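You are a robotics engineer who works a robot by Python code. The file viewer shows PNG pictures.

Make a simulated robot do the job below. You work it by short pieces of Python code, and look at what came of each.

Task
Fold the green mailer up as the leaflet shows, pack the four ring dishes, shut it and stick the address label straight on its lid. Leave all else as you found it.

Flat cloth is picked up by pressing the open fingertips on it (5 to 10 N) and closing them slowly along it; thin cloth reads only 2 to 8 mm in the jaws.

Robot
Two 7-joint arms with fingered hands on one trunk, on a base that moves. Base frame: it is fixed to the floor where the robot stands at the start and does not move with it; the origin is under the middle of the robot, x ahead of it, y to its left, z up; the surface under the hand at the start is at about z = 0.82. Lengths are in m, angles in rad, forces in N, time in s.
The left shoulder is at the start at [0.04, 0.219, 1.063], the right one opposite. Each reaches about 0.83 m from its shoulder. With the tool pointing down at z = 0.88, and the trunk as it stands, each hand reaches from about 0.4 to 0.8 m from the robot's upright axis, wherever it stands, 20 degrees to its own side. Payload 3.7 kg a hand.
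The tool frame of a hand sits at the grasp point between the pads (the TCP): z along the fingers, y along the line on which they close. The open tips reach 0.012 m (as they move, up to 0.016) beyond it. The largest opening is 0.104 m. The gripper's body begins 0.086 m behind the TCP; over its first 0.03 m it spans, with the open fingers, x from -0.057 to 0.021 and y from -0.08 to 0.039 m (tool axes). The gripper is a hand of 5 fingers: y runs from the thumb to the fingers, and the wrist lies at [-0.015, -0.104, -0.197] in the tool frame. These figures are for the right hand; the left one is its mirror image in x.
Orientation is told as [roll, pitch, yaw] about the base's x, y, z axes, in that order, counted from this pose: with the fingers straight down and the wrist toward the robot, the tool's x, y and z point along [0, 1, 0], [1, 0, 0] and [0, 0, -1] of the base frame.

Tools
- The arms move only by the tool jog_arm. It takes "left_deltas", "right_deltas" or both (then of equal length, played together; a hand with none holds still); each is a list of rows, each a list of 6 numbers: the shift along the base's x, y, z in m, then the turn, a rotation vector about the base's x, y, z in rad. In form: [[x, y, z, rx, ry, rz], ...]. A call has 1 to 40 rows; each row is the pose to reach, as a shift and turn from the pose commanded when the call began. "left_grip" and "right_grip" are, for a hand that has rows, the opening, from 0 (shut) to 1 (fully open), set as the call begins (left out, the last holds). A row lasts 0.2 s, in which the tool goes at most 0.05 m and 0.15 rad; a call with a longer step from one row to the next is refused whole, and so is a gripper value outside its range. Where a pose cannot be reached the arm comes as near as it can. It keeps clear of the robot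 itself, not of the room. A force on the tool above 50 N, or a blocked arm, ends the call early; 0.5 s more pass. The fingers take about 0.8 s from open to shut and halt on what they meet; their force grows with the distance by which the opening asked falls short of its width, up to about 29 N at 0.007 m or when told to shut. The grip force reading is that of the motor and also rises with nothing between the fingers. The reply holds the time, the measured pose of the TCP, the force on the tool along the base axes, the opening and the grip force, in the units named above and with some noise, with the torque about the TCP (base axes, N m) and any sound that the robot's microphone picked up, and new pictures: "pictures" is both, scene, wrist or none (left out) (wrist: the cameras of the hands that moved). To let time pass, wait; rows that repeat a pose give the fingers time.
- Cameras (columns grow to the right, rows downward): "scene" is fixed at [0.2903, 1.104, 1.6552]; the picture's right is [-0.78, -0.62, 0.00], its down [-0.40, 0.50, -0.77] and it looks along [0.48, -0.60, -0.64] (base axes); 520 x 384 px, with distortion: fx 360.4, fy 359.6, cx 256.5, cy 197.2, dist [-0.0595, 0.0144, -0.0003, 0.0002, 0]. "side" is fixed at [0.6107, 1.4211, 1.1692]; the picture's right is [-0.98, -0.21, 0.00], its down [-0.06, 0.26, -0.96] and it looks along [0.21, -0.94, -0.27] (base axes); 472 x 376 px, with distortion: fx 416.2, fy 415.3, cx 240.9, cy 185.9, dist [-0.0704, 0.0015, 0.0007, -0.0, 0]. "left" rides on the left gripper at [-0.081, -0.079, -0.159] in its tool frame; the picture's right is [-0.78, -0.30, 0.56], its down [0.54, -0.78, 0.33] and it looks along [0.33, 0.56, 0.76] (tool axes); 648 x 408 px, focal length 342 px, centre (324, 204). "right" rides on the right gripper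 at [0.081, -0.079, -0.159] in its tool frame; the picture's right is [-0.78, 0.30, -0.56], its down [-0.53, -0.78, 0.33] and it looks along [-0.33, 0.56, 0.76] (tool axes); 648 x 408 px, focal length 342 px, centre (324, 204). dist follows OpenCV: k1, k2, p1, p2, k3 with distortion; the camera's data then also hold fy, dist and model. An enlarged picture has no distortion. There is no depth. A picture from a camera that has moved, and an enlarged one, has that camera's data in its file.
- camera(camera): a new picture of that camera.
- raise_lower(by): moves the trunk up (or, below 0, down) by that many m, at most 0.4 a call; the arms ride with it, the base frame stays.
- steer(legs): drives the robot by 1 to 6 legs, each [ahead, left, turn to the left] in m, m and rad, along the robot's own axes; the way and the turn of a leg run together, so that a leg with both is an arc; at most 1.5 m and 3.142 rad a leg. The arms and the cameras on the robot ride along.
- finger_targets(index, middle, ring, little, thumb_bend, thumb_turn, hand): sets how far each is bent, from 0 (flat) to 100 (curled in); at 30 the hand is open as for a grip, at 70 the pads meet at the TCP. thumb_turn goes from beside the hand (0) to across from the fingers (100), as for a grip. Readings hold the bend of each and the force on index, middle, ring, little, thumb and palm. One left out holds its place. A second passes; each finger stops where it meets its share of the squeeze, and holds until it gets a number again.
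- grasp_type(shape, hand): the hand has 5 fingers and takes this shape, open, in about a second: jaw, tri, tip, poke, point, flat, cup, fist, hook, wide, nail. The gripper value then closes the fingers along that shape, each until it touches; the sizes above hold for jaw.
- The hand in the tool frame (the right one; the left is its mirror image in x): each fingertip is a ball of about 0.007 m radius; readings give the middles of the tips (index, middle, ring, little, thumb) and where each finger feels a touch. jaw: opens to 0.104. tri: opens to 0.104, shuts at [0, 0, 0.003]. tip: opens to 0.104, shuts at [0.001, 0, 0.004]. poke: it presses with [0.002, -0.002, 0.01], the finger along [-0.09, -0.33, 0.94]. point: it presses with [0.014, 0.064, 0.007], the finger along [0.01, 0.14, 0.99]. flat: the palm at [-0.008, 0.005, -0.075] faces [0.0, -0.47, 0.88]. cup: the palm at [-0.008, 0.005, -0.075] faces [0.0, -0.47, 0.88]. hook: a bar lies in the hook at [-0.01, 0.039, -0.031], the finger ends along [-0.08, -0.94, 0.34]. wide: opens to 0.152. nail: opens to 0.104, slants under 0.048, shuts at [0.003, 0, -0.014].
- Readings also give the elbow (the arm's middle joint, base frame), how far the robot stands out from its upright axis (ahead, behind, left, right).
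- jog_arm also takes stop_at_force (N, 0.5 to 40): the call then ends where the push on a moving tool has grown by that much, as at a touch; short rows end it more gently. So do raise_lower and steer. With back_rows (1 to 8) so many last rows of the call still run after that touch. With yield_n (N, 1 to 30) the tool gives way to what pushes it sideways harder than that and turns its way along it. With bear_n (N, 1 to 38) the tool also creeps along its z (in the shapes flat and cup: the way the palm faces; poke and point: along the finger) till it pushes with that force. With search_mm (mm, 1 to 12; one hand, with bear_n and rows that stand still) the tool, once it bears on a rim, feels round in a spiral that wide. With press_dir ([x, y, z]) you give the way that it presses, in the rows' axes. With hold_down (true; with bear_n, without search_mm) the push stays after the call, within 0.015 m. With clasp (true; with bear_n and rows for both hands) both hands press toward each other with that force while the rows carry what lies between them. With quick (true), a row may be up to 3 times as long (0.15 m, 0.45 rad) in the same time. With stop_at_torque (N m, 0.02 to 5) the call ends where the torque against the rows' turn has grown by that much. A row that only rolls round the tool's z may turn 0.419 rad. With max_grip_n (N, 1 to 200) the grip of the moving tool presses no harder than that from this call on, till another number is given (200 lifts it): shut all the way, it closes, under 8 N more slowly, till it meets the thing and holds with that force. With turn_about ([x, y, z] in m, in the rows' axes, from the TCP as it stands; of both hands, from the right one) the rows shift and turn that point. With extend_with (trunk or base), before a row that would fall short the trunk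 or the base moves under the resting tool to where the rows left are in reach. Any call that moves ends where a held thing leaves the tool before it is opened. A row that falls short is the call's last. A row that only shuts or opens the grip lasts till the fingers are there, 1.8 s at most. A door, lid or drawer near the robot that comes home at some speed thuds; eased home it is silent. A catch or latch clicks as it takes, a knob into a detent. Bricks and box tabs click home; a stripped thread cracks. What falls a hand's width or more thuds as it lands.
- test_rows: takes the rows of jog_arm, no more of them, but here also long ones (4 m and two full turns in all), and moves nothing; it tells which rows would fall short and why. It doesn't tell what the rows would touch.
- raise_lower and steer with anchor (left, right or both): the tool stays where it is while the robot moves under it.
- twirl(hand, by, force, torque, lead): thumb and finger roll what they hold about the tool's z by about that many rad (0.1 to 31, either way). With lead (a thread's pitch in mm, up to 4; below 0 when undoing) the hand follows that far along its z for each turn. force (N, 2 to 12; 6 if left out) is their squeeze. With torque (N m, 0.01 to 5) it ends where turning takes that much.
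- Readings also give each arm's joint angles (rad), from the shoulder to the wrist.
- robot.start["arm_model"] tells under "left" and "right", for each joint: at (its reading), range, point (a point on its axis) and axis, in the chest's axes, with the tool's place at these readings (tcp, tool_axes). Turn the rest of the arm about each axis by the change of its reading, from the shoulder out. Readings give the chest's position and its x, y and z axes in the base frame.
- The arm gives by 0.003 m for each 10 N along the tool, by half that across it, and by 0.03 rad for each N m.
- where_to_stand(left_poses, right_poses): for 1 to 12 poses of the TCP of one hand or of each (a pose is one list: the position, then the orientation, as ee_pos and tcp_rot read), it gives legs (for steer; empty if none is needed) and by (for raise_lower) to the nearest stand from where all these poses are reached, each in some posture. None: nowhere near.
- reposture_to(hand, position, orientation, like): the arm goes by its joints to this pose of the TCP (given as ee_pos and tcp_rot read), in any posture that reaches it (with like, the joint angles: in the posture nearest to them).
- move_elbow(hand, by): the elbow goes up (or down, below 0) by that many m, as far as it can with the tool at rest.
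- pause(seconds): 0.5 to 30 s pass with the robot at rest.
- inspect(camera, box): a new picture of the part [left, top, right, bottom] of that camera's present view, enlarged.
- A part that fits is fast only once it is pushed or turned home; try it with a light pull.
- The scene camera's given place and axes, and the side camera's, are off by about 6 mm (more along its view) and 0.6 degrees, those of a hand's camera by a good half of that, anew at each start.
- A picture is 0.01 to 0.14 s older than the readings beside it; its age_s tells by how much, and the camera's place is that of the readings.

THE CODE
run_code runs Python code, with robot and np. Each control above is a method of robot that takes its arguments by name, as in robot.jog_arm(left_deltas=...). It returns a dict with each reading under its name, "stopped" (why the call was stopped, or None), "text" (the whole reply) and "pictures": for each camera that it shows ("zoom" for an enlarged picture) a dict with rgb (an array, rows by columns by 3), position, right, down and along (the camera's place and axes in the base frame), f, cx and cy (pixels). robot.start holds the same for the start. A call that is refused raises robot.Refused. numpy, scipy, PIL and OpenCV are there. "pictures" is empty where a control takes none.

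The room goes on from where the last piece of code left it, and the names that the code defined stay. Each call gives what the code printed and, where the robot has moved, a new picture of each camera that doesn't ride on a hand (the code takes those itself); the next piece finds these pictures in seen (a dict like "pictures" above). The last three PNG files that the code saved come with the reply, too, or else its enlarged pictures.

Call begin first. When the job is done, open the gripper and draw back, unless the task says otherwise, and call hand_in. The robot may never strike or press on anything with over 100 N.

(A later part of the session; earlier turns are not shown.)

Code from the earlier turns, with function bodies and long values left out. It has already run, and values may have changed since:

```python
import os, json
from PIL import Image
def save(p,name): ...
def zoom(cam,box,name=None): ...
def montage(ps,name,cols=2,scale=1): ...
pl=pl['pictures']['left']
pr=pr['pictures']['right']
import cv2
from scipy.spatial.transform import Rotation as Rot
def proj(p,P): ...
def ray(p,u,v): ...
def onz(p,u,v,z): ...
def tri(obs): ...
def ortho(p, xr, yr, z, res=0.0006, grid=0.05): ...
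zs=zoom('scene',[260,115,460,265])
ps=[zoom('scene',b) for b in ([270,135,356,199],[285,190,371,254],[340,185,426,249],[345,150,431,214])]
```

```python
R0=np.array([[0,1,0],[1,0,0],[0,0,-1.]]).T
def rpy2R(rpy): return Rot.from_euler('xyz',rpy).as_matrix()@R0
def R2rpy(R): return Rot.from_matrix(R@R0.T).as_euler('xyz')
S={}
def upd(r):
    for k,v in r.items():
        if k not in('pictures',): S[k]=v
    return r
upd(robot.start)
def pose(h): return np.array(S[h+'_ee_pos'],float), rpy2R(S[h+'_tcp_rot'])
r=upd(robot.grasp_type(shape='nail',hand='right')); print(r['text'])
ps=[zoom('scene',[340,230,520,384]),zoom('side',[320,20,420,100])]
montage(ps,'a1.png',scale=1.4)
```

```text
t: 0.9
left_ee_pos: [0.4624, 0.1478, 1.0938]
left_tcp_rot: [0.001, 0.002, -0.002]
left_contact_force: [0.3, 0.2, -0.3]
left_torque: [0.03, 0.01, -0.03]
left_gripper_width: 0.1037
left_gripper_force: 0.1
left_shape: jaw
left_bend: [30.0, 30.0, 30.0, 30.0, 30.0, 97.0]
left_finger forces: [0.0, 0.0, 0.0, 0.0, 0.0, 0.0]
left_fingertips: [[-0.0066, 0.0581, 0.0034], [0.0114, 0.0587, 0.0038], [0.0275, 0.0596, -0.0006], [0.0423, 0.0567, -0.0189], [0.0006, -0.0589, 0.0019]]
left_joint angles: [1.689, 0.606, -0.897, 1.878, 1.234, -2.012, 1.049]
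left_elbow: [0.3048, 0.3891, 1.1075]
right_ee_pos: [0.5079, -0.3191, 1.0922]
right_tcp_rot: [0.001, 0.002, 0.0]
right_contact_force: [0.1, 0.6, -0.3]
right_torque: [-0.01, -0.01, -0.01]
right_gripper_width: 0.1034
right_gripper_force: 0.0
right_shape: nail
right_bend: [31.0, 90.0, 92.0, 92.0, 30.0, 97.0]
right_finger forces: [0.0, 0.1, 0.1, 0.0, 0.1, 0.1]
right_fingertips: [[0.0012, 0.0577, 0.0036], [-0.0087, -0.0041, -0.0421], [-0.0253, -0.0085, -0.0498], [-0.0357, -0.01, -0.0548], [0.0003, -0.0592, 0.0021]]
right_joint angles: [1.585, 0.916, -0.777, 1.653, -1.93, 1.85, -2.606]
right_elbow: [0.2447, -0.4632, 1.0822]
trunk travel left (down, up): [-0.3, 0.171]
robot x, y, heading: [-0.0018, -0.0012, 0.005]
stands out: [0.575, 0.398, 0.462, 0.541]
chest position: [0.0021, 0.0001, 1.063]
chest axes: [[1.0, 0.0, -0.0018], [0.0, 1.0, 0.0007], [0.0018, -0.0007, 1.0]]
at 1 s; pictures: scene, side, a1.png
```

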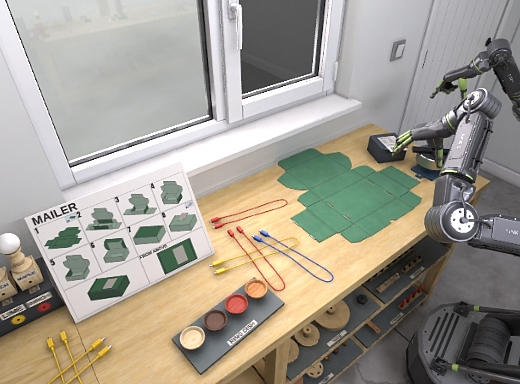

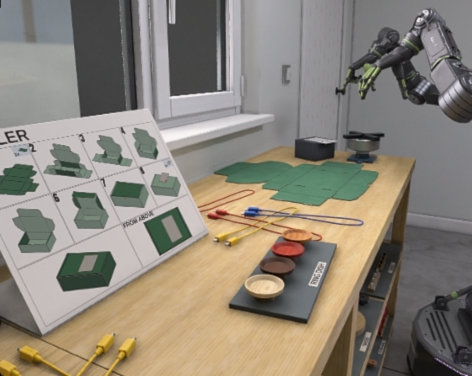

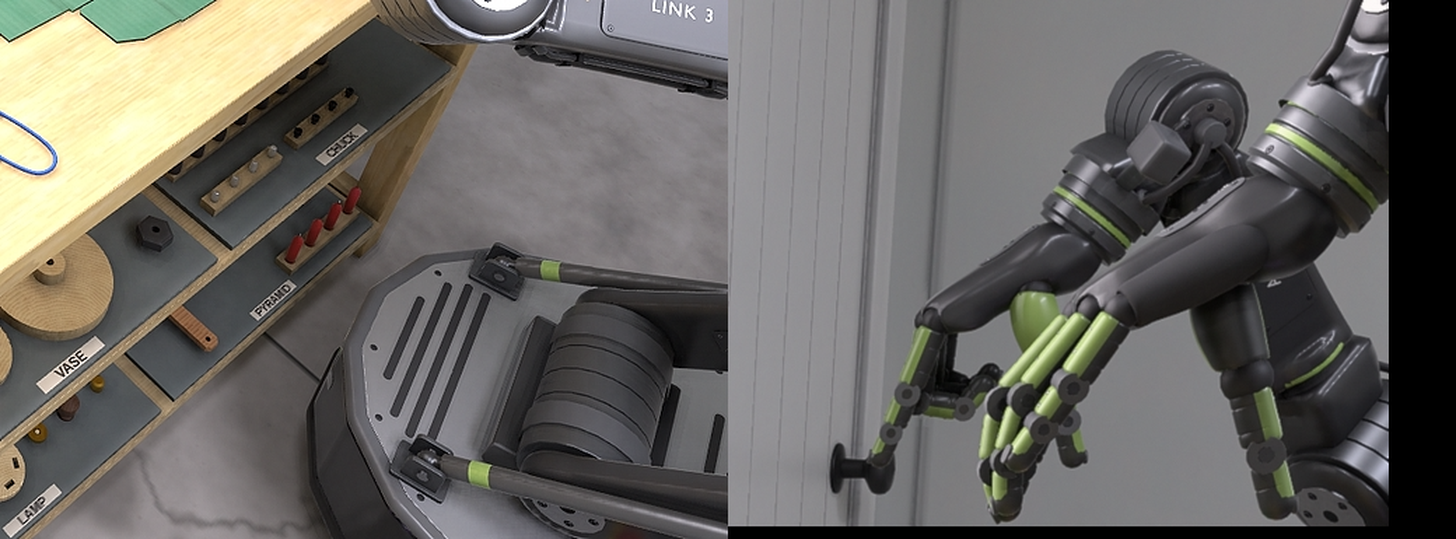

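```python
th=-0.265
tgt=np.array([0.04,0.235]); cur=np.array(S['robot x, y, heading'])
d=tgt-cur[:2]; c,s=np.cos(th),np.sin(th)
r=upd(robot.steer(legs=[[0,0,th-cur[2]],[c*d[0]+s*d[1],-s*d[0]+c*d[1],0]])); print(r['text'])
```

```text
t: 4.0
left_ee_pos: [0.523, 0.2603, 1.0926]
left_tcp_rot: [-0.001, 0.002, -0.262]
left_contact_force: [-0.2, -0.2, -0.3]
left_torque: [0.01, 0.0, -0.01]
left_gripper_width: 0.1037
left_gripper_force: 0.0
left_shape: jaw
left_bend: [30.0, 30.0, 30.0, 30.0, 30.0, 97.0]
left_finger forces: [0.0, 0.0, 0.0, 0.0, 0.0, 0.1]
left_fingertips: [[-0.0066, 0.0581, 0.0034], [0.0114, 0.0587, 0.0038], [0.0275, 0.0596, -0.0006], [0.0423, 0.0567, -0.0189], [0.0006, -0.0589, 0.0019]]
left_joint angles: [1.689, 0.606, -0.895, 1.881, 1.236, -2.012, 1.052]
left_elbow: [0.435, 0.5294, 1.107]
right_ee_pos: [0.4491, -0.2045, 1.0924]
right_tcp_rot: [-0.001, 0.003, -0.263]
right_contact_force: [-0.4, 0.7, 0.8]
right_torque: [-0.04, -0.01, -0.02]
right_gripper_width: 0.1043
right_gripper_force: 0.1
right_shape: nail
right_bend: [30.0, 93.0, 95.0, 96.0, 30.0, 97.0]
right_finger forces: [0.0, 0.0, 0.1, 0.0, 0.0, 0.0]
right_fingertips: [[0.0002, 0.0581, 0.0018], [-0.0082, -0.0047, -0.0465], [-0.0251, -0.0067, -0.0551], [-0.0363, -0.0079, -0.0601], [0.0002, -0.0598, 0.0018]]
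right_joint angles: [1.585, 0.916, -0.777, 1.653, -1.93, 1.85, -2.606]
right_elbow: [0.157, -0.2771, 1.0805]
trunk travel left (down, up): [-0.3, 0.171]
robot x, y, heading: [0.0415, 0.2371, -0.267]
stands out: [0.576, 0.398, 0.463, 0.54]
chest position: [0.0418, 0.2352, 1.0621]
chest axes: [[0.9658, -0.2594, -0.0017], [0.2594, 0.9658, -0.0002], [0.0017, -0.0002, 1.0]]
at 4 s; pictures: scene, side
```

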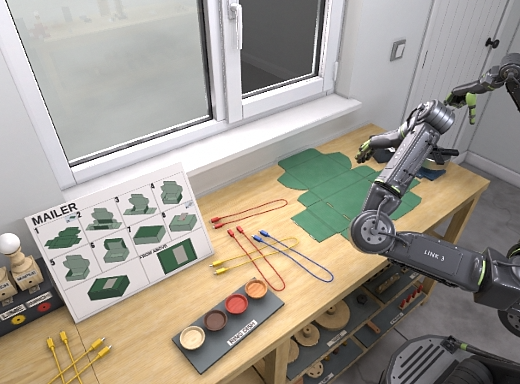

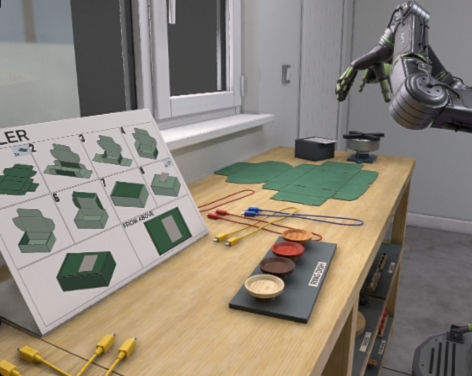

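```python
np.set_printoptions(precision=4,suppress=True,linewidth=160)
CMD={}
def sync(h=None):
    for k in ([h] if h else ['left','right']): CMD[k]=pose(k)
sync()
def brief(hs=('left','right')):
    for h in hs:
        print(h,'pos',np.array(S[h+'_ee_pos']),'rpy',np.array(S[h+'_tcp_rot']),'F',S[h+'_contact_force'],'w',S[h+'_gripper_width'],'ff',S[h+'_finger forces'])
def interp(p0,R0_,wps,step=0.03,rstep=0.12):
    out=[]
    for p1,R1 in wps:
        p1=np.array(p1,float); rv=Rot.from_matrix(R1@R0_.T).as_rotvec()
        n=max(1,int(np.ceil(max(np.linalg.norm(p1-p0)/step,np.linalg.norm(rv)/rstep)-1e-9)))
        for i in range(1,n+1):
            out.append((p0+(p1-p0)*i/n,Rot.from_rotvec(rv*i/n).as_matrix()@R0_))
        p0,R0_=p1,R1
    return out
def deltas(h,poses):
    p0,Rc=CMD[h]
    return [list(map(float,np.r_[p-p0,Rot.from_matrix(R@Rc.T).as_rotvec()])) for p,R in poses]
def play(L=None,R=None,verbose=True,**kw):
    P={h:list(v) for h,v in (('left',L),('right',R)) if v}
    n=max(len(v) for v in P.values())
    for h in P: P[h]+= [P[h][-1]]*(n-len(P[h]))
    for i in range(0,n,40):
        a={h+'_deltas':deltas(h,P[h][i:i+40]) for h in P}
        r=upd(robot.jog_arm(**a,**kw))
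        for h in P: CMD[h]=P[h][i:i+40][-1]
        extra=[l for l in r['text'].split('\n') if not(l.startswith(('left_','right_','t:','trunk travel','robot x','stands out','chest ')))]
        if extra and verbose: print('  >>',' | '.join(extra))
        if r['stopped'] or 'bear_n' in kw or 'yield_n' in kw:
            for h in P: sync(h)
        if r['stopped']: break
        for h in P:
            e=np.linalg.norm(pose(h)[0]-CMD[h][0]); er=Rot.from_matrix(pose(h)[1]@CMD[h][1].T).magnitude()
            if e>0.006 or er>0.05: print('  !! %s off by %.4f m %.3f rad'%(h,e,er))
    return r
def go(h,wps,step=0.03,rstep=0.12,**kw):
    if isinstance(wps,tuple): wps=[wps]
    ps=interp(*CMD[h],wps,step,rstep)
    return play(**{('L' if h=='left' else 'R'):ps},**kw)
def test(h,wps):
    if isinstance(wps,tuple): wps=[wps]
    r=robot.test_rows(**{h+'_deltas':deltas(h,wps)}); return r['text']
def cam(c): return robot.camera(camera=c)['pictures'][c]
def zat(c,P,w,p=None):
    if p is None: p=robot.start['pictures'][c] if c in('scene','side') else cam(c)
    u,v=proj(p,P); H,W=p['rgb'].shape[:2]; h=w*H/W
    u=np.clip(u,w/2,W-w/2); v=np.clip(v,h/2,H-h/2)
    return zoom(c,[int(round(u-w/2)),int(round(v-h/2)),int(round(u+w/2)),int(round(v+h/2))])
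NI=[0]
def show(ps,cols=2,scale=1):
    NI[0]+=1; montage(ps,'v%03d.png'%NI[0],cols,scale)
ps=[];TIPS={}
for sh in ['point','poke','flat','hook']:
    r=upd(robot.grasp_type(shape=sh,hand='left')); print(sh,S['left_bend'],S['left_fingertips']); TIPS[sh]=np.array(S['left_fingertips'])
    ps.append(zat('side',pose('left')[0]+[0,0,0.05],80))
r=upd(robot.grasp_type(shape='nail',hand='left'))
for g in (0.4,0.15):
    play(L=[CMD['left']]*3,left_grip=g); print('nail',g,S['left_gripper_width'],S['left_bend'],S['left_fingertips'])
    ps.append(zat('side',pose('left')[0]+[0,0,0.05],80))
show(ps,3)
```

```text
point [26.0, 96.0, 98.0, 97.0, 97.0, 59.0] [[-0.014, 0.0625, 0.001], [0.0094, -0.0082, -0.052], [0.025, -0.0091, -0.0604], [0.0363, -0.0109, -0.0619], [-0.0186, 0.033, -0.0272]]
poke [69.0, 92.0, 93.0, 93.0, 100.0, 93.0] [[-0.0028, 0.0044, 0.0039], [0.0092, -0.0043, -0.0454], [0.0255, -0.0075, -0.0529], [0.0381, -0.0096, -0.057], [-0.0109, 0.0016, -0.0383]]
flat [1.0, 5.0, 4.0, 13.0, 34.0, 25.0] [[-0.0097, 0.0942, -0.0218], [0.0114, 0.1, -0.0132], [0.0315, 0.0927, -0.0185], [0.0562, 0.0687, -0.0293], [-0.0427, 0.0547, -0.046]]
hook [59.0, 49.0, 53.0, 62.0, 74.0, 14.0] [[-0.0076, 0.0339, -0.0165], [0.0101, 0.0403, -0.0099], [0.0285, 0.0358, -0.0147], [0.0469, 0.0252, -0.0283], [-0.0489, 0.0501, -0.043]]
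  >> left joints allow a turn about the tool's z of: [2.443, -2.094]
nail 0.4 0.0409 [64.0, 93.0, 95.0, 96.0, 42.0, 100.0] [[-0.0025, 0.0278, -0.0136], [0.008, -0.0032, -0.0469], [0.0246, -0.0064, -0.0553], [0.0373, -0.0081, -0.0623], [-0.0007, -0.0276, -0.015]]
  >> left joints allow a turn about the tool's z of: [2.443, -2.094]
nail 0.15 0.0159 [73.0, 93.0, 95.0, 96.0, 50.0, 100.0] [[-0.0027, 0.0156, -0.0142], [0.0098, -0.0039, -0.0474], [0.0244, -0.0073, -0.0563], [0.0373, -0.0081, -0.0623], [-0.0031, -0.0161, -0.0152]]
at 14 s; pictures: scene, side, v001.png
```

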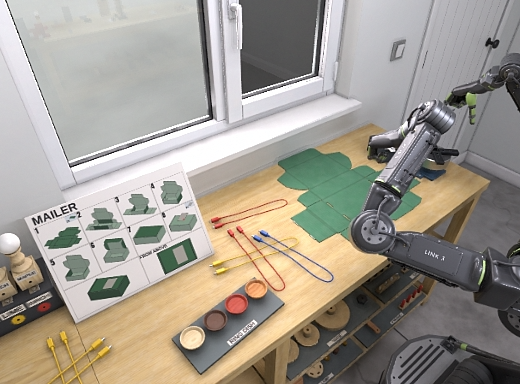

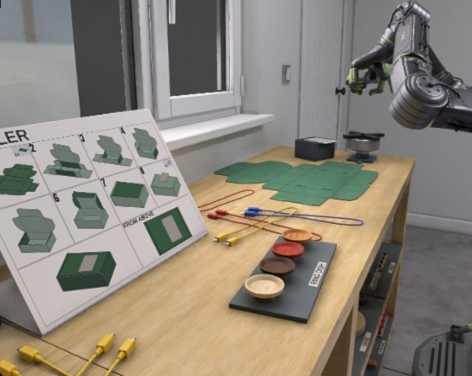

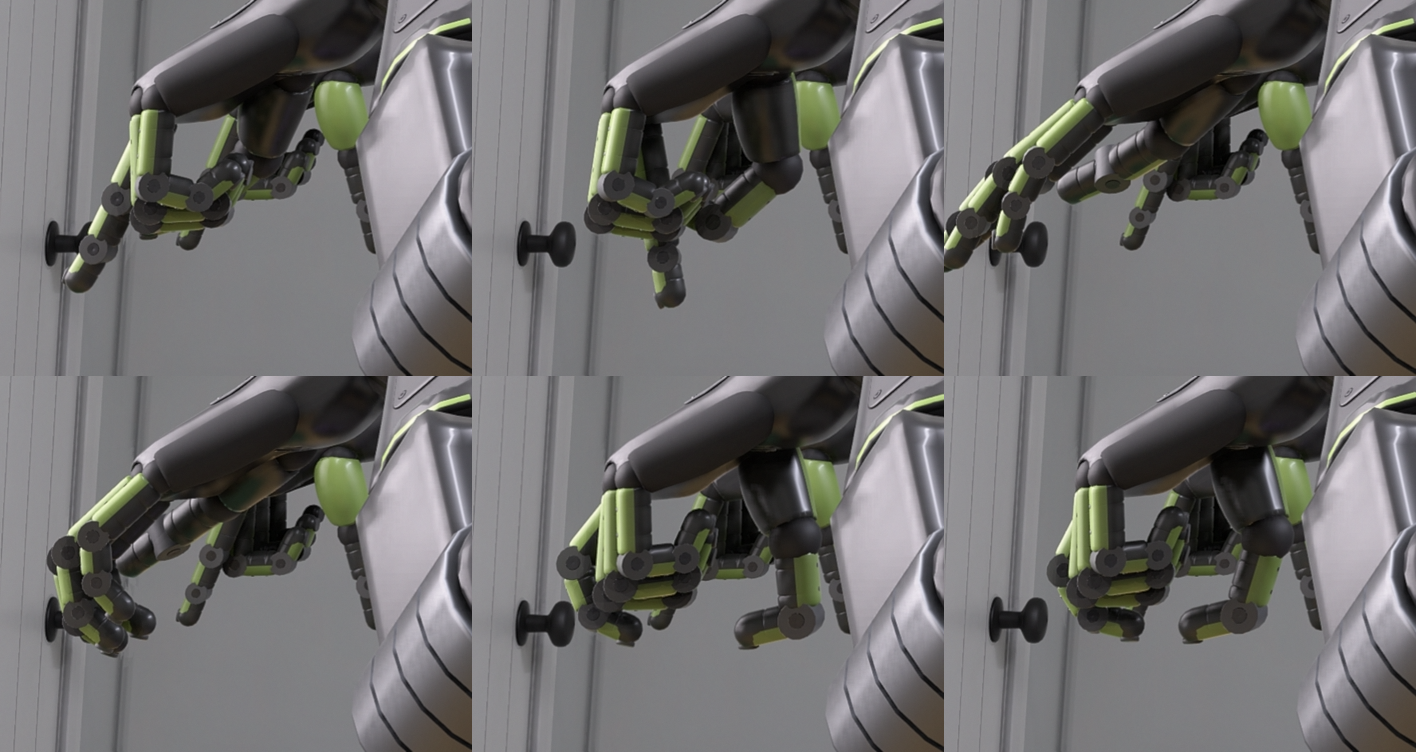

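```python
BX={'c':np.array([0.617,0.090,0.82]),'yaw':-0.278}
def Rz(a): return Rot.from_euler('z',a).as_matrix()
def B(u,v=None,w=None):
    q=np.array(u if v is None else [u,v,w],float); return BX['c']+q@Rz(BX['yaw']).T
def toB(P): return (np.asarray(P)-BX['c'])@Rz(BX['yaw'])
def RB(roll=0,pitch=0,yaw=0): return Rz(BX['yaw'])@Rot.from_euler('xyz',[roll,pitch,yaw],degrees=True).as_matrix()@R0
def orthoB(p,ur,vr,w,res=0.0005,grid=0.02,lab=2):
    us=np.arange(ur[1],ur[0],-res); vs=np.arange(vr[1],vr[0],-res)
    U,V=np.meshgrid(us,vs,indexing='ij'); P=B(np.stack([U,V,np.full_like(U,w)],-1))
    uv=proj(p,P).astype(np.float32)
    im=np.ascontiguousarray(cv2.remap(np.asarray(p['rgb']).astype(np.uint8),uv[...,0],uv[...,1],cv2.INTER_CUBIC))
    if grid:
        ov=im.copy()
        for k in range(int(np.ceil(ur[0]/grid)),int(ur[1]/grid)+1):
            r=int(round((ur[1]-k*grid)/res)); cv2.line(ov,(0,r),(im.shape[1],r),(255,255,255),1)
            if k%lab==0:
                for I in(im,ov): cv2.putText(I,'%d'%round(k*grid*1000),(2,r-2),0,0.4,(255,0,0),1)
        for k in range(int(np.ceil(vr[0]/grid)),int(vr[1]/grid)+1):
            c=int(round((vr[1]-k*grid)/res)); cv2.line(ov,(c,0),(c,im.shape[0]),(255,255,255),1)
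            if k%lab==0:
                for I in(im,ov): cv2.putText(I,'%d'%round(k*grid*1000),(c+2,12),0,0.4,(255,0,0),1)
        im=cv2.addWeighted(im,0.8,ov,0.2,0)
    return im
print(toB(pose('left')[0]),toB(pose('right')[0]))
go('left',(B(-0.03,0.22,0.28),RB(0,0,0)))
go('right',(B(-0.03,-0.22,0.28),RB(0,0,0)))
brief()
pl=cam('left');pr=cam('right')
show([orthoB(pl,(-0.2,0.4),(-0.3,0.3),0.003,res=0.0007),orthoB(pr,(-0.2,0.4),(-0.3,0.3),0.003,res=0.0007)])
```

```text
[-0.1371  0.137   0.2737] [-0.0812 -0.3312  0.2714]
  >> left joints allow a turn about the tool's z of: [1.571, -1.745]
  >> right joints allow a turn about the tool's z of: [1.745, -0.524]
left pos [0.6474 0.3099 1.1024] rpy [ 0.     0.001 -0.279] F [-0.9, -0.8, -0.6] w 0.0154 ff [0.0, 0.0, 0.1, 0.0, 0.0, 0.0]
right pos [ 0.5252 -0.1154  1.1014] rpy [ 0.    -0.001 -0.271] F [0.4, 0.3, 0.3] w 0.1043 ff [0.1, 0.0, 0.0, 0.0, 0.0, 0.1]
at 18 s; pictures: scene, side, v002.png
```

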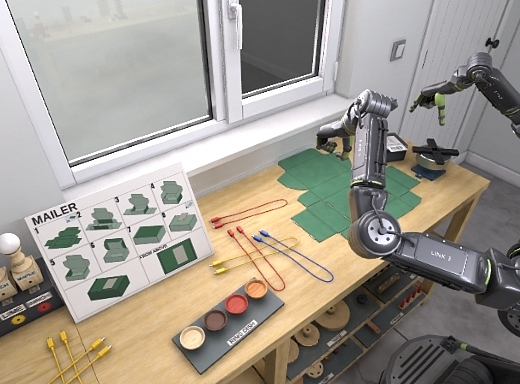

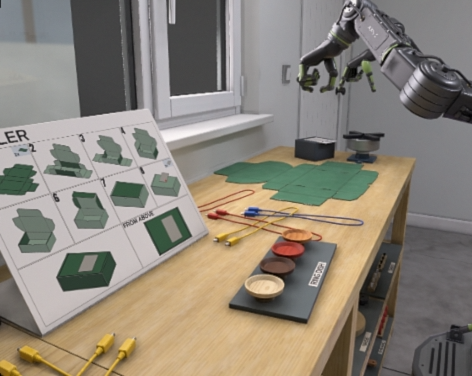

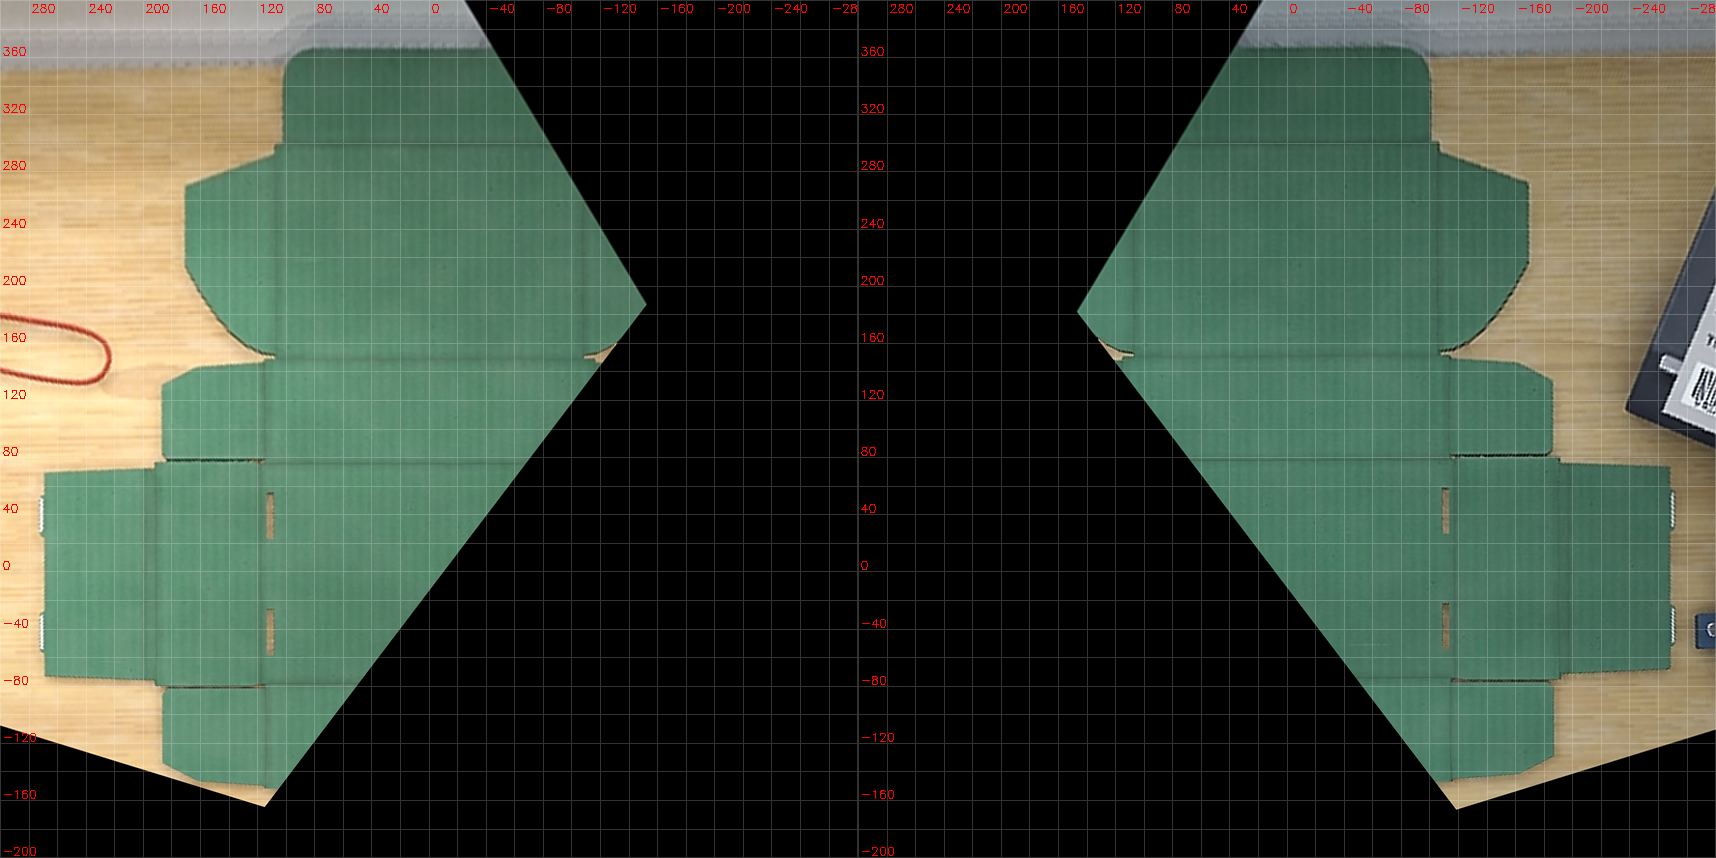

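```python
def tipsW(h):
    p,R=pose(h); return p+np.array(S[h+'_fingertips'])@R.T
def at(P,R,loc): return (np.asarray(P)-R@np.asarray(loc,float),R)
upd(robot.grasp_type(shape='poke',hand='left'))
play(R=[CMD['right']]*3,right_grip=0.4)
print(S['right_bend'],S['right_fingertips'])
upd(robot.finger_targets(index=95,hand='right'))
print(S['right_bend'],S['right_fingertips'],S['right_shape'])
RL=RB(0,0,-70)
print(test('left',[(B(0.035,0.08,0.1),RL),(B(0.035,0.08,0.015),RL)]))
print(test('right',[(B(-0.15,-0.05,0.1),RB()),(B(-0.15,-0.05,-0.005),RB()),(B(-0.02,-0.05,0.05),RB())]))
```

```text
>> right joints allow a turn about the tool's z of: [1.745, -0.524]
[64.0, 93.0, 95.0, 96.0, 41.0, 100.0] [[0.0, 0.0281, -0.0148], [-0.0082, -0.0047, -0.0465], [-0.0251, -0.0067, -0.0551], [-0.0363, -0.0079, -0.0601], [0.0011, -0.029, -0.0154]]
[86.0, 93.0, 95.0, 96.0, 41.0, 100.0] [[0.0063, -0.0029, -0.0336], [-0.0082, -0.0047, -0.0465], [-0.0251, -0.0067, -0.0551], [-0.0363, -0.0079, -0.0601], [0.0011, -0.029, -0.0154]] fingers
every row is in reach
left fingertips at the last pose, as now bent (base frame): [[0.67, 0.156, 0.834], [0.68, 0.16, 0.884], [0.696, 0.165, 0.892], [0.708, 0.168, 0.899], [0.665, 0.159, 0.878]]
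every row is in reach
right fingertips at the last pose, as now bent (base frame): [[0.58, 0.054, 0.905], [0.576, 0.04, 0.918], [0.569, 0.025, 0.926], [0.565, 0.015, 0.932], [0.555, 0.056, 0.886]]
at 22 s; pictures: scene, side
```

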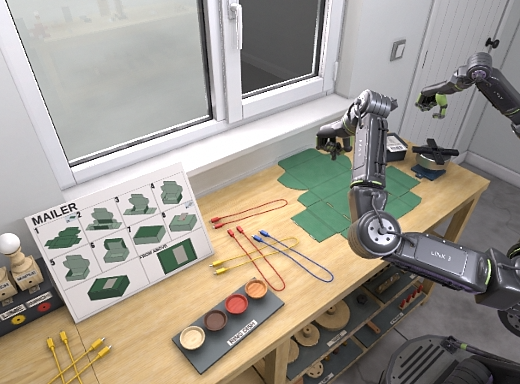

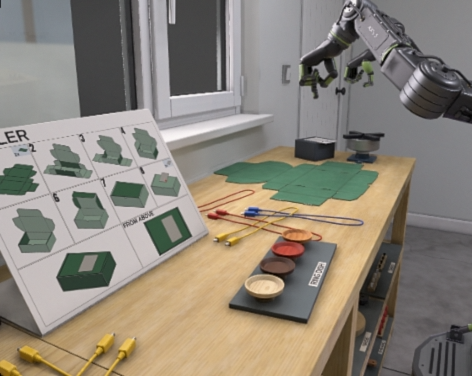

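```python
go('left',[(B(0.035,0.08,0.15),RL),(B(0.035,0.08,0.03),RL)])
r=go('left',(B(0.035,0.08,0.0),RL),step=0.003,stop_at_force=3)
brief(['left']); print(toB(tipsW('left')[0]))
TH=np.array([0.001,-0.029,-0.0154])
go('right',[at(B(-0.175,-0.05,0.2),RB(),TH),at(B(-0.175,-0.05,0.025),RB(),TH)])
r=go('right',at(B(-0.175,-0.05,-0.005),RB(),TH),step=0.003,stop_at_force=2)
brief(['right']); print(toB(tipsW('right')[4]), S['right_fingertips']); print(r['text'])
show([zat('side',tipsW('right')[4],80),zat('scene',tipsW('right')[4],90),cam('left'),cam('right')])
```

```text
>> left joints allow a turn about the tool's z of: [0.349, -2.618]
  >> left joints allow a turn about the tool's z of: [0.349, -2.618] | stopped in row 8 (left hand): the force on the tool changed by as much as was asked; the commanded pose now lies on the row's line, as far along as the tool got
left pos [0.6724 0.1566 0.8346] rpy [ 0.002  0.003 -1.499] F [0.1, 0.4, 0.0] w 0.0 ff [0.1, 0.0, 0.1, 0.1, 0.0, 0.0]
[0.0312 0.0797 0.0124]
  >> right joints allow a turn about the tool's z of: [5.061, -1.047]
  >> right joints allow a turn about the tool's z of: [4.887, -1.047] | stopped in row 8 (right hand): the force on the tool changed by as much as was asked; the commanded pose now lies on the row's line, as far along as the tool got
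right pos [0.4601 0.0789 0.813 ] rpy [ 0.    -0.001 -0.271] F [0.1, -0.4, 0.1] w 0.0234 ff [0.1, 0.0, 0.0, 0.1, 0.5, 0.1]
[-0.1769 -0.0528  0.0084] [[0.0048, -0.0119, -0.0497], [-0.0082, -0.0047, -0.0465], [-0.0251, -0.0067, -0.0551], [-0.0363, -0.0079, -0.0601], [0.0011, -0.029, -0.0154]]
t: 33.7
left_ee_pos: [0.6715, 0.1575, 0.8329]
left_tcp_rot: [0.002, 0.003, -1.499]
left_contact_force: [-0.6, -0.5, -0.1]
left_torque: [0.0, 0.02, 0.01]
left_gripper_width: 0.0
left_gripper_force: 0.2
left_shape: poke
left_bend: [72.0, 93.0, 95.0, 96.0, 100.0, 100.0]
left_finger forces: [0.0, 0.0, 0.1, 0.1, 0.0, 0.1]
left_fingertips: [[-0.0026, -0.0016, 0.002], [0.0086, -0.0034, -0.0475], [0.025, -0.0072, -0.0553], [0.0365, -0.0082, -0.0621], [-0.0059, -0.0037, -0.0405]]
left_joint angles: [1.328, 0.335, -1.08, 0.892, 1.581, -1.267, -0.808]
left_elbow: [0.448, 0.443, 0.9952]
right_ee_pos: [0.4601, 0.0789, 0.813]
right_tcp_rot: [0.0, -0.001, -0.271]
right_contact_force: [0.1, -0.4, 0.1]
right_torque: [-0.02, 0.01, 0.0]
right_gripper_width: 0.0234
right_gripper_force: 1.0
right_shape: fingers
right_bend: [95.0, 93.0, 95.0, 96.0, 42.0, 100.0]
right_finger forces: [0.1, 0.0, 0.0, 0.1, 0.5, 0.1]
right_fingertips: [[0.0048, -0.0119, -0.0497], [-0.0082, -0.0047, -0.0465], [-0.0251, -0.0067, -0.0551], [-0.0363, -0.0079, -0.0601], [0.0011, -0.029, -0.0154]]
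right_touch: [-, -, -, -, [-0.0028, -0.0232, -0.0075]]
right_joint angles: [1.475, 0.482, -1.642, 2.08, -2.349, 1.552, -1.499]
right_elbow: [0.2651, -0.1883, 1.0328]
right joints allow a turn about the tool's z of: [4.887, -1.047]
trunk travel left (down, up): [-0.297, 0.174]
robot x, y, heading: [0.0415, 0.2371, -0.267]
stands out: [0.696, 0.399, 0.384, 0.408]
chest position: [0.0438, 0.2334, 1.0607]
chest axes: [[0.9657, -0.2596, -0.0025], [0.2596, 0.9657, -0.0002], [0.0024, -0.0005, 1.0]]
stopped in row 8 (right hand): the force on the tool changed by as much as was asked; the commanded pose now lies on the row's line, as far along as the tool got
at 34 s; pictures: scene, side, v003.png
```

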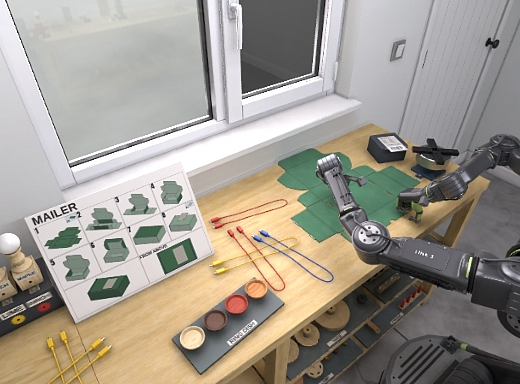

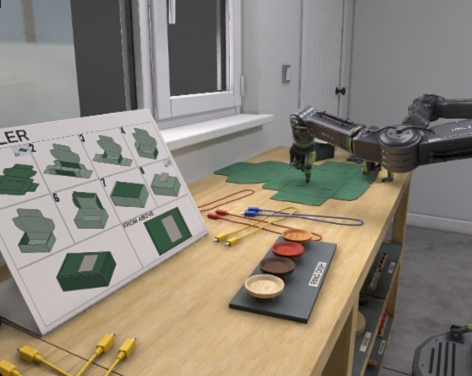

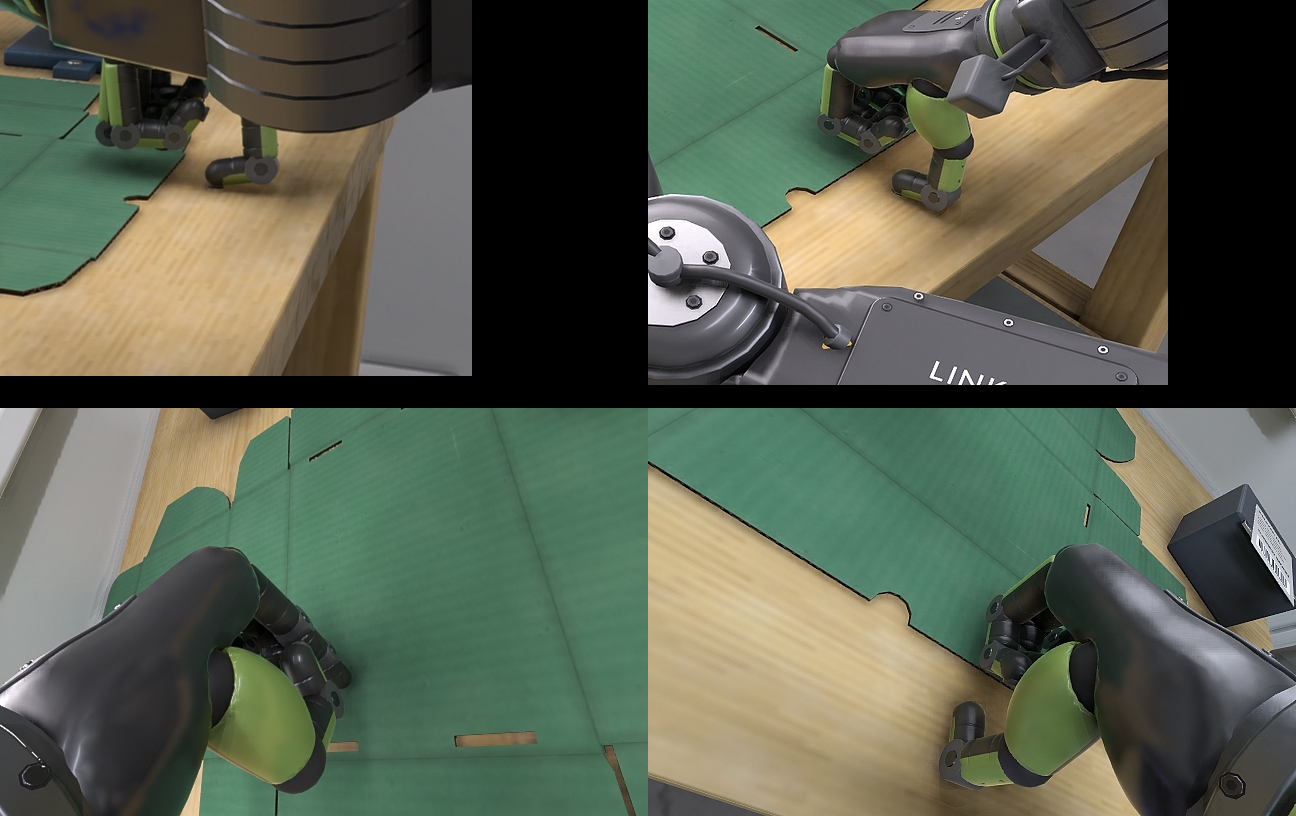

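```python
def hold(h,n=6,rows=5,**kw):
    sync(h); r=play(**{('L' if h=='left' else 'R'):[CMD[h]]*rows},bear_n=n,hold_down=True,**kw); brief([h]); return r
hold('left',6)
p,R=CMD['right']; f=Rz(BX['yaw'])[:,0]
r=go('right',(p+f*0.034+[0,0,-0.0003],R),step=0.004,stop_at_force=5)
brief(); print(toB(tipsW('right')[4]),S.get('right_touch'))
show([zat('side',tipsW('right')[4],80),zat('right',tipsW('right')[4],200)])
```

```text
>> left joints allow a turn about the tool's z of: [0.349, -2.618]
left pos [0.6717 0.1594 0.8336] rpy [ 0.001  0.001 -1.501] F [-2.3, -0.3, 6.4] w 0.0 ff [6.7, 0.1, 0.1, 0.0, 0.1, 0.1]
  >> right joints allow a turn about the tool's z of: [5.061, -1.047] | stopped in row 9 (right hand): the force on the tool changed by as much as was asked; the commanded pose now lies on the row's line, as far along as the tool got
left pos [0.6728 0.1597 0.8335] rpy [ 0.003 -0.001 -1.499] F [-0.5, 0.5, 6.5] w 0.0 ff [7.1, 0.1, 0.1, 0.0, 0.0, 0.0]
right pos [0.4854 0.0701 0.8125] rpy [ 0.    -0.001 -0.271] F [-0.2, -0.2, 2.4] w 0.0233 ff [0.0, 0.1, 0.0, 0.0, 2.3, 0.0]
[-0.1501 -0.0544  0.0079] [None, None, None, None, [-0.0031, -0.0233, -0.0072]]
at 37 s; pictures: scene, side, v004.png
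```

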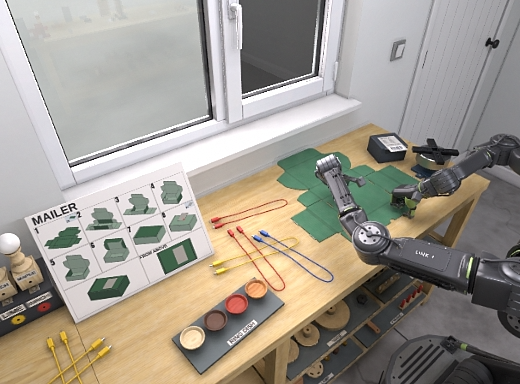

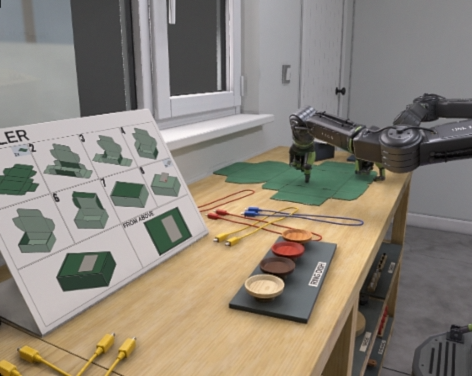

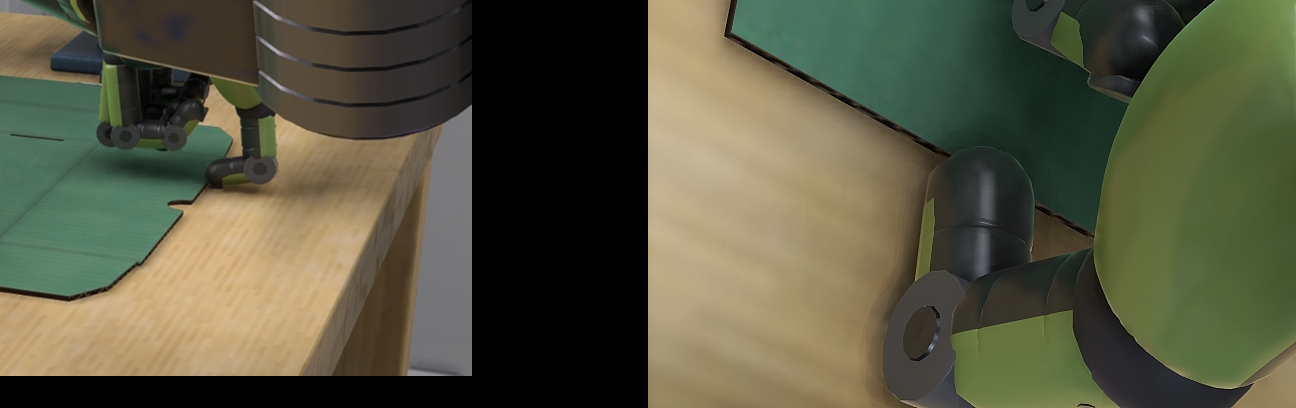

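```python
p,R=CMD['right']; up=np.array([0,0,1.])
ps=[(p+f*(0.073*(1-np.cos(a))+0.001)+up*0.073*np.sin(a),R) for a in np.radians(np.arange(2,31,2))]
r=play(R=ps)
brief(); print(toB(tipsW('right')[4]),S.get('right_touch'))
show([zat('side',tipsW('right')[4],100),zat('right',tipsW('right')[4],300)])
```

```text
>> right joints allow a turn about the tool's z of: [5.236, -1.047]
left pos [0.6716 0.1588 0.8328] rpy [ 0.003  0.001 -1.499] F [0.8, -0.5, 4.6] w 0.0 ff [5.0, 0.1, 0.0, 0.1, 0.0, 0.0]
right pos [0.4946 0.0674 0.8478] rpy [ 0.    -0.001 -0.271] F [0.6, 0.6, -0.2] w 0.0233 ff [0.0, 0.0, 0.0, 0.1, 0.0, 0.0]
[-0.1405 -0.0544  0.0432] [None, None, None, None, [-0.0031, -0.0233, -0.0072]]
at 41 s; pictures: scene, side, v005.png
```

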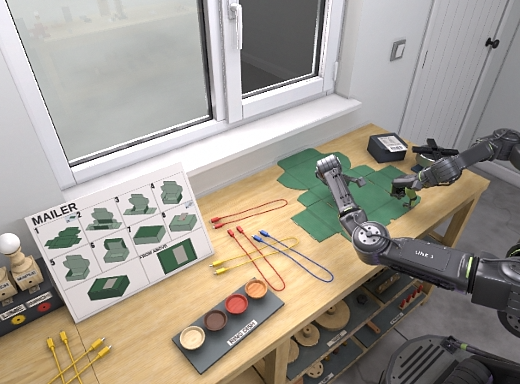

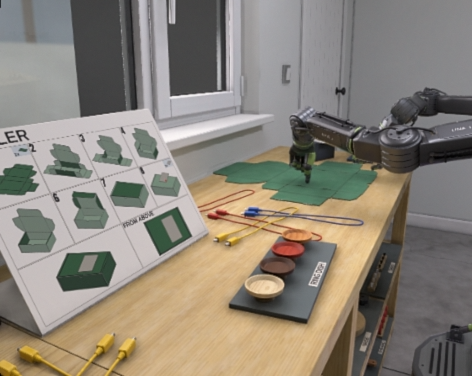

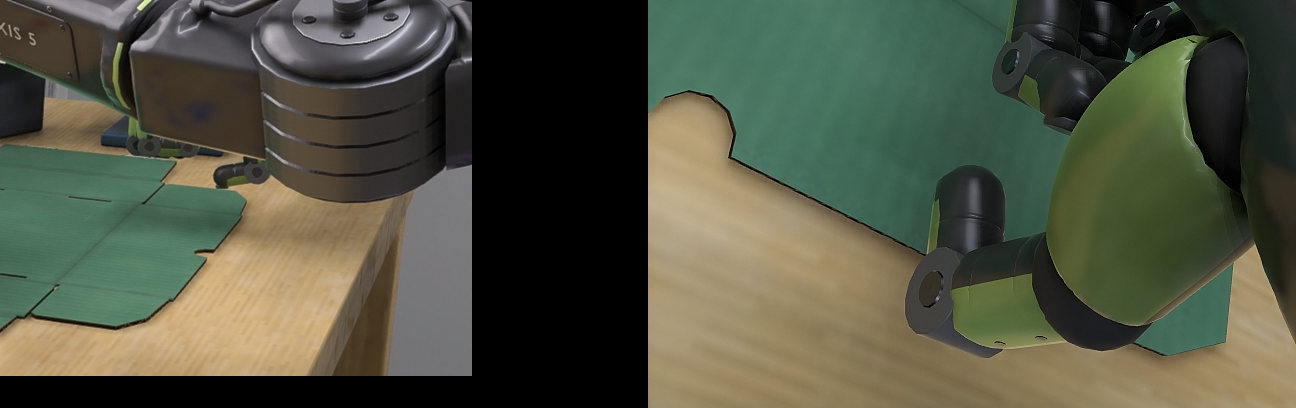

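```python
# wire model of the blank (mm), mid-plane hinge
def mirror(P): return [(u,-v) for u,v in P]
PAN={} # name:(parent,outline,hinge point,axis)
PAN['base']=(None,[(-77.5,-117.5),(-77.5,117.5),(77.5,117.5),(77.5,-117.5)],None,None)
PAN['front']=('base',[(-77.5,-114.5),(-150.5,-114.5),(-150.5,-11),(-146,-10),(-141,-5),(-141,5),(-146,10),(-150.5,11),(-150.5,114.5),(-77.5,114.5)],(-77.5,0),(0,1))
PAN['back']=('base',[(77.5,-114.5),(150,-114.5),(150,114.5),(77.5,114.5)],(77.5,0),(0,-1))
PAN['lid']=('back',[(150,-107.5),(299,-107.5),(299,107.5),(150,107.5)],(150,0),(0,-1))
PAN['tuck']=('lid',[(299,-102.5),(346,-102.5),(360,-97),(366,-82),(366,82),(360,97),(346,102.5),(299,102.5)],(299,0),(0,-1))
for s,n in((1,'L'),(-1,'R')):
    m=(lambda P:P) if s==1 else mirror
    PAN['fe'+n]=('front',m([(-80,114.5),(-81,186),(-133,186),(-146,160),(-149,114.5)]),(0,114.5*s),(s,0))
    PAN['be'+n]=('back',m([(80,114.5),(81,186),(133,186),(145,160),(148,114.5)]),(0,114.5*s),(s,0))
    PAN['wing'+n]=('lid',m([(152,107.5),(154,122),(163,137),(185,155),(215,170.5),(271,170.5),(293,107.5)]),(0,107.5*s),(s,0))
    PAN['side'+n]=('base',m([(-77.5,117.5),(-77.5,191.5),(77.5,191.5),(77.5,117.5)]),(0,117.5*s),(s,0))
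    PAN['sp'+n]=('side'+n,m([(-74,191.5),(-74,198),(74,198),(74,191.5)]),(0,191.5*s),(s,0))
    PAN['in'+n]=('sp'+n,m([(-74,198),(-71,269),(-54,269),(-53,272),(-28,272),(-27,269),(27,269),(28,272),(53,272),(54,269),(71,269),(74,198)]),(0,198*s),(s,0))
    PAN['slotA'+n]=('base',m([(25,108.5),(57,108.5),(57,113.5),(25,113.5)]),(0,0),(1,0))
    PAN['slotB'+n]=('base',m([(-25,108.5),(-57,108.5),(-57,113.5),(-25,113.5)]),(0,0),(1,0))
ANG={k:0. for k in PAN}
def ptf(name,A=None):
    A=A or ANG; par,ol,hp,ax=PAN[name]
    if par is None: return np.eye(3),np.array([0,0,0.0035])
    Rp,tp=ptf(par,A); Rh=Rot.from_rotvec(np.array([*ax,0.])*np.radians(A.get(name,0))).as_matrix(); h=np.array([*hp,0])/1000
    return Rp@Rh, tp+Rp@(h-Rh@h)
def ppt(name,uv,A=None,off=0):
    R,t=ptf(name,A); uv=np.asarray(uv,float)/1000
    q=np.concatenate([uv,np.full(uv.shape[:-1]+(1,),off/1000)],-1)
    return q@R.T+t
def overlay(p,names=None,A=None,col=(255,255,0)):
    im=np.ascontiguousarray(np.asarray(p['rgb']).astype(np.uint8)).copy()
    for n in (names or PAN):
        ol=np.array(PAN[n][1],float); P=B(ppt(n,ol,A))
        d=(P-p['position'])@np.asarray(p['along'])
        uv=proj(p,P)
        for i in range(len(uv)):
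            j=(i+1)%len(uv)
            if d[i]>0.02 and d[j]>0.02: cv2.line(im,tuple(int(x) for x in np.round(uv[i]*16)),tuple(int(x) for x in np.round(uv[j]*16)),col,1,cv2.LINE_AA,4)
    return im
show([overlay(cam('left')),overlay(cam('right')),overlay(zoom('scene',[270,130,440,255])),overlay(zoom('side',[200,110,400,260]))])
```

```text
at 41 s; pictures: v006.png
```

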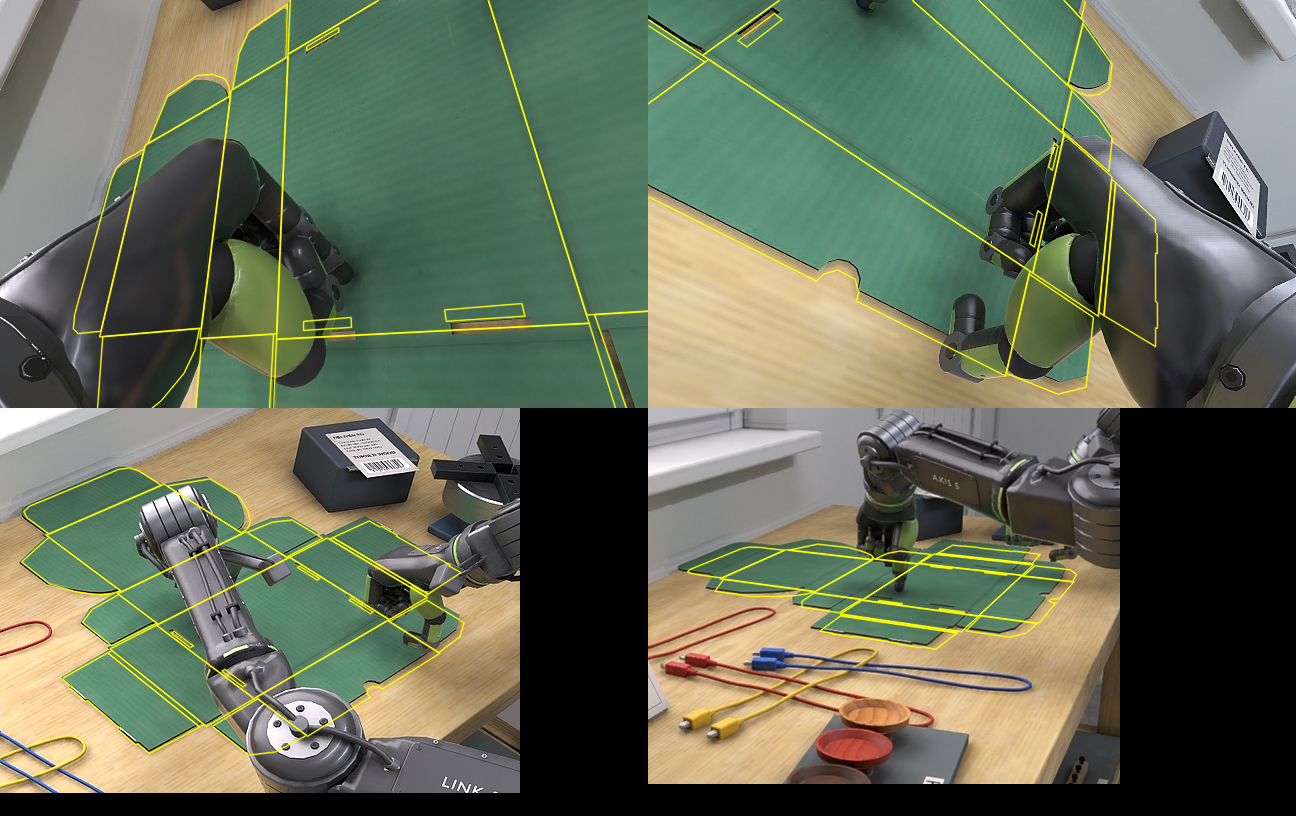

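```python
import re
_play=play
def play(L=None,R=None,verbose=True,**kw):
    P={h:list(v) for h,v in (('left',L),('right',R)) if v}
    n=max(len(v) for v in P.values())
    for h in P: P[h]+= [P[h][-1]]*(n-len(P[h]))
    for i in range(0,n,40):
        a={h+'_deltas':deltas(h,P[h][i:i+40]) for h in P}
        r=upd(robot.jog_arm(**a,**kw))
        for h in P: CMD[h]=P[h][i:i+40][-1]
        extra=[l[:200] for l in r['text'].split('\n') if not(l.startswith(('left_','right_','t:','trunk travel','robot x','stands out','chest ')) or 'joints allow a turn' in l)]
        if extra and verbose: print('  >>',' | '.join(extra))
        if r['stopped'] or 'bear_n' in kw or 'yield_n' in kw:
            for h in P: sync(h)
        if r['stopped']: break
        for h in P:
            e=np.linalg.norm(pose(h)[0]-CMD[h][0]); er=Rot.from_matrix(pose(h)[1]@CMD[h][1].T).magnitude()
            if e>0.006 or er>0.05: print('  !! %s off by %.4f m %.3f rad'%(h,e,er))
    return r
def greenmask(rgb):
    a=np.asarray(rgb).astype(float); return (a[...,1]-a[...,0]>0.12*a[...,1]+3)&(a[...,1]>a[...,2])&(a[...,1]>35)
SL=[(41,111),(-41,111),(41,-111),(-41,-111)]
def findslots(c):
    p=cam(c); out=[]; H,W=p['rgb'].shape[:2]
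    for k,s in enumerate(SL):
        P=B(s[0]/1000,s[1]/1000,0.0035); u,v=proj(p,P)
        if not(25<u<W-25 and 20<v<H-20): continue
        z=zat(c,P,W/6*1.01,p) if c in('scene','side') else zat(c,P,130,p)
        m=(~greenmask(z['rgb'])).astype(np.uint8); n,lab,st,ce=cv2.connectedComponentsWithStats(m)
        q=proj(z,B(np.array([[s[0]+a,s[1]+b,3.5] for a,b in((-16,-2.5),(16,-2.5),(16,2.5),(-16,2.5))])/1000)); A=cv2.contourArea(q.astype(np.float32)); c0=q.mean(0); L=np.linalg.norm(q[0]-q[1])
        best=[(np.linalg.norm(ce[i]-c0),i) for i in range(1,n) if 0.7*A<st[i,4]<1.7*A and np.linalg.norm(ce[i]-c0)<0.8*L and st[i,0]>0 and st[i,1]>0 and st[i,0]+st[i,2]<m.shape[1] and st[i,1]+st[i,3]<m.shape[0]]
        if best:
            i=min(best)[1]; zz={a:b for a,b in z.items() if a!='rgb'}; out.append((c,k,zz,ce[i]+0.5))
    return out
sync()
def rel(h,d): p,R=CMD[h]; return (p+Rz(BX['yaw'])@np.array(d,float),R)
go('left',rel('left',[0,0,0.15])); go('right',[rel('right',[-0.01,0,0.02]),(B(-0.15,-0.25,0.25),RB())])
OBS=[]
for (u,v,w,yaw) in [(0.0,0.12,0.16,-70),(-0.06,0.10,0.2,-35),(-0.1,0.04,0.22,0),(-0.1,-0.02,0.12,10),(-0.05,0.15,0.08,-50),(0.05,0.1,0.22,-90)]:
    go('left',(B(u,v,w),RB(0,0,yaw))); o=findslots('left'); print(yaw,[x[1] for x in o]); OBS+=o
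go('left',(B(-0.15,0.3,0.25),RB(0,0,0)))
for (u,v,w,yaw) in [(-0.1,-0.04,0.22,0),(-0.1,0.02,0.12,-10),(-0.06,-0.10,0.2,35),(-0.05,-0.13,0.1,50),(0.0,-0.12,0.16,70),(0.05,-0.1,0.22,90)]:
    go('right',(B(u,v,w),RB(0,0,yaw))); o=findslots('right'); print(yaw,[x[1] for x in o]); OBS+=o
go('right',(B(-0.12,-0.2,0.25),RB(0,0,0)))
for c in('scene','side'):
    o=findslots(c); print(c,[x[1] for x in o]); OBS+=o
```

```text
!! left off by 0.0060 m 0.004 rad
-70 [0, 1, 2, 3]
-35 [1, 2, 3]
0 [0, 1, 2, 3]
10 [2, 3]
-50 [1]
  >> left hand out of reach, approached as far as the arm can: row 6 (row 6: the arm is stretched; short by 0.031 m and 0.105 rad)
  !! left off by 0.0326 m 0.112 rad
-90 [0, 1, 2, 3]
  !! left off by 0.0323 m 0.113 rad
0 [0, 1, 2, 3]
-10 [0, 1]
35 [0, 1, 2, 3]
  >> right hand out of reach, approached as far as the arm can: row 4 (row 4: joint 7 at its end (1 is at the shoulder); short by 0.021 m and 0.052 rad)
  !! right off by 0.0232 m 0.058 rad
50 [0, 1, 3]
  >> right hand out of reach, approached as far as the arm can: row 1 (row 1: joint 7 at its end (1 is at the shoulder); short by 0.027 m and 0.122 rad)
  !! right off by 0.0644 m 0.407 rad
70 [0, 1, 3]
  >> right hand out of reach, approached as far as the arm can: row 1 (row 1: joint 7 at its end (1 is at the shoulder); short by 0.027 m and 0.122 rad)
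  !! right off by 0.1435 m 0.756 rad
90 [0, 1, 3]
  !! right off by 0.1455 m 0.754 rad
scene []
side []
at 71 s; pictures: scene, side, 162_zoom.png, 163_zoom.png, 164_zoom.png
```

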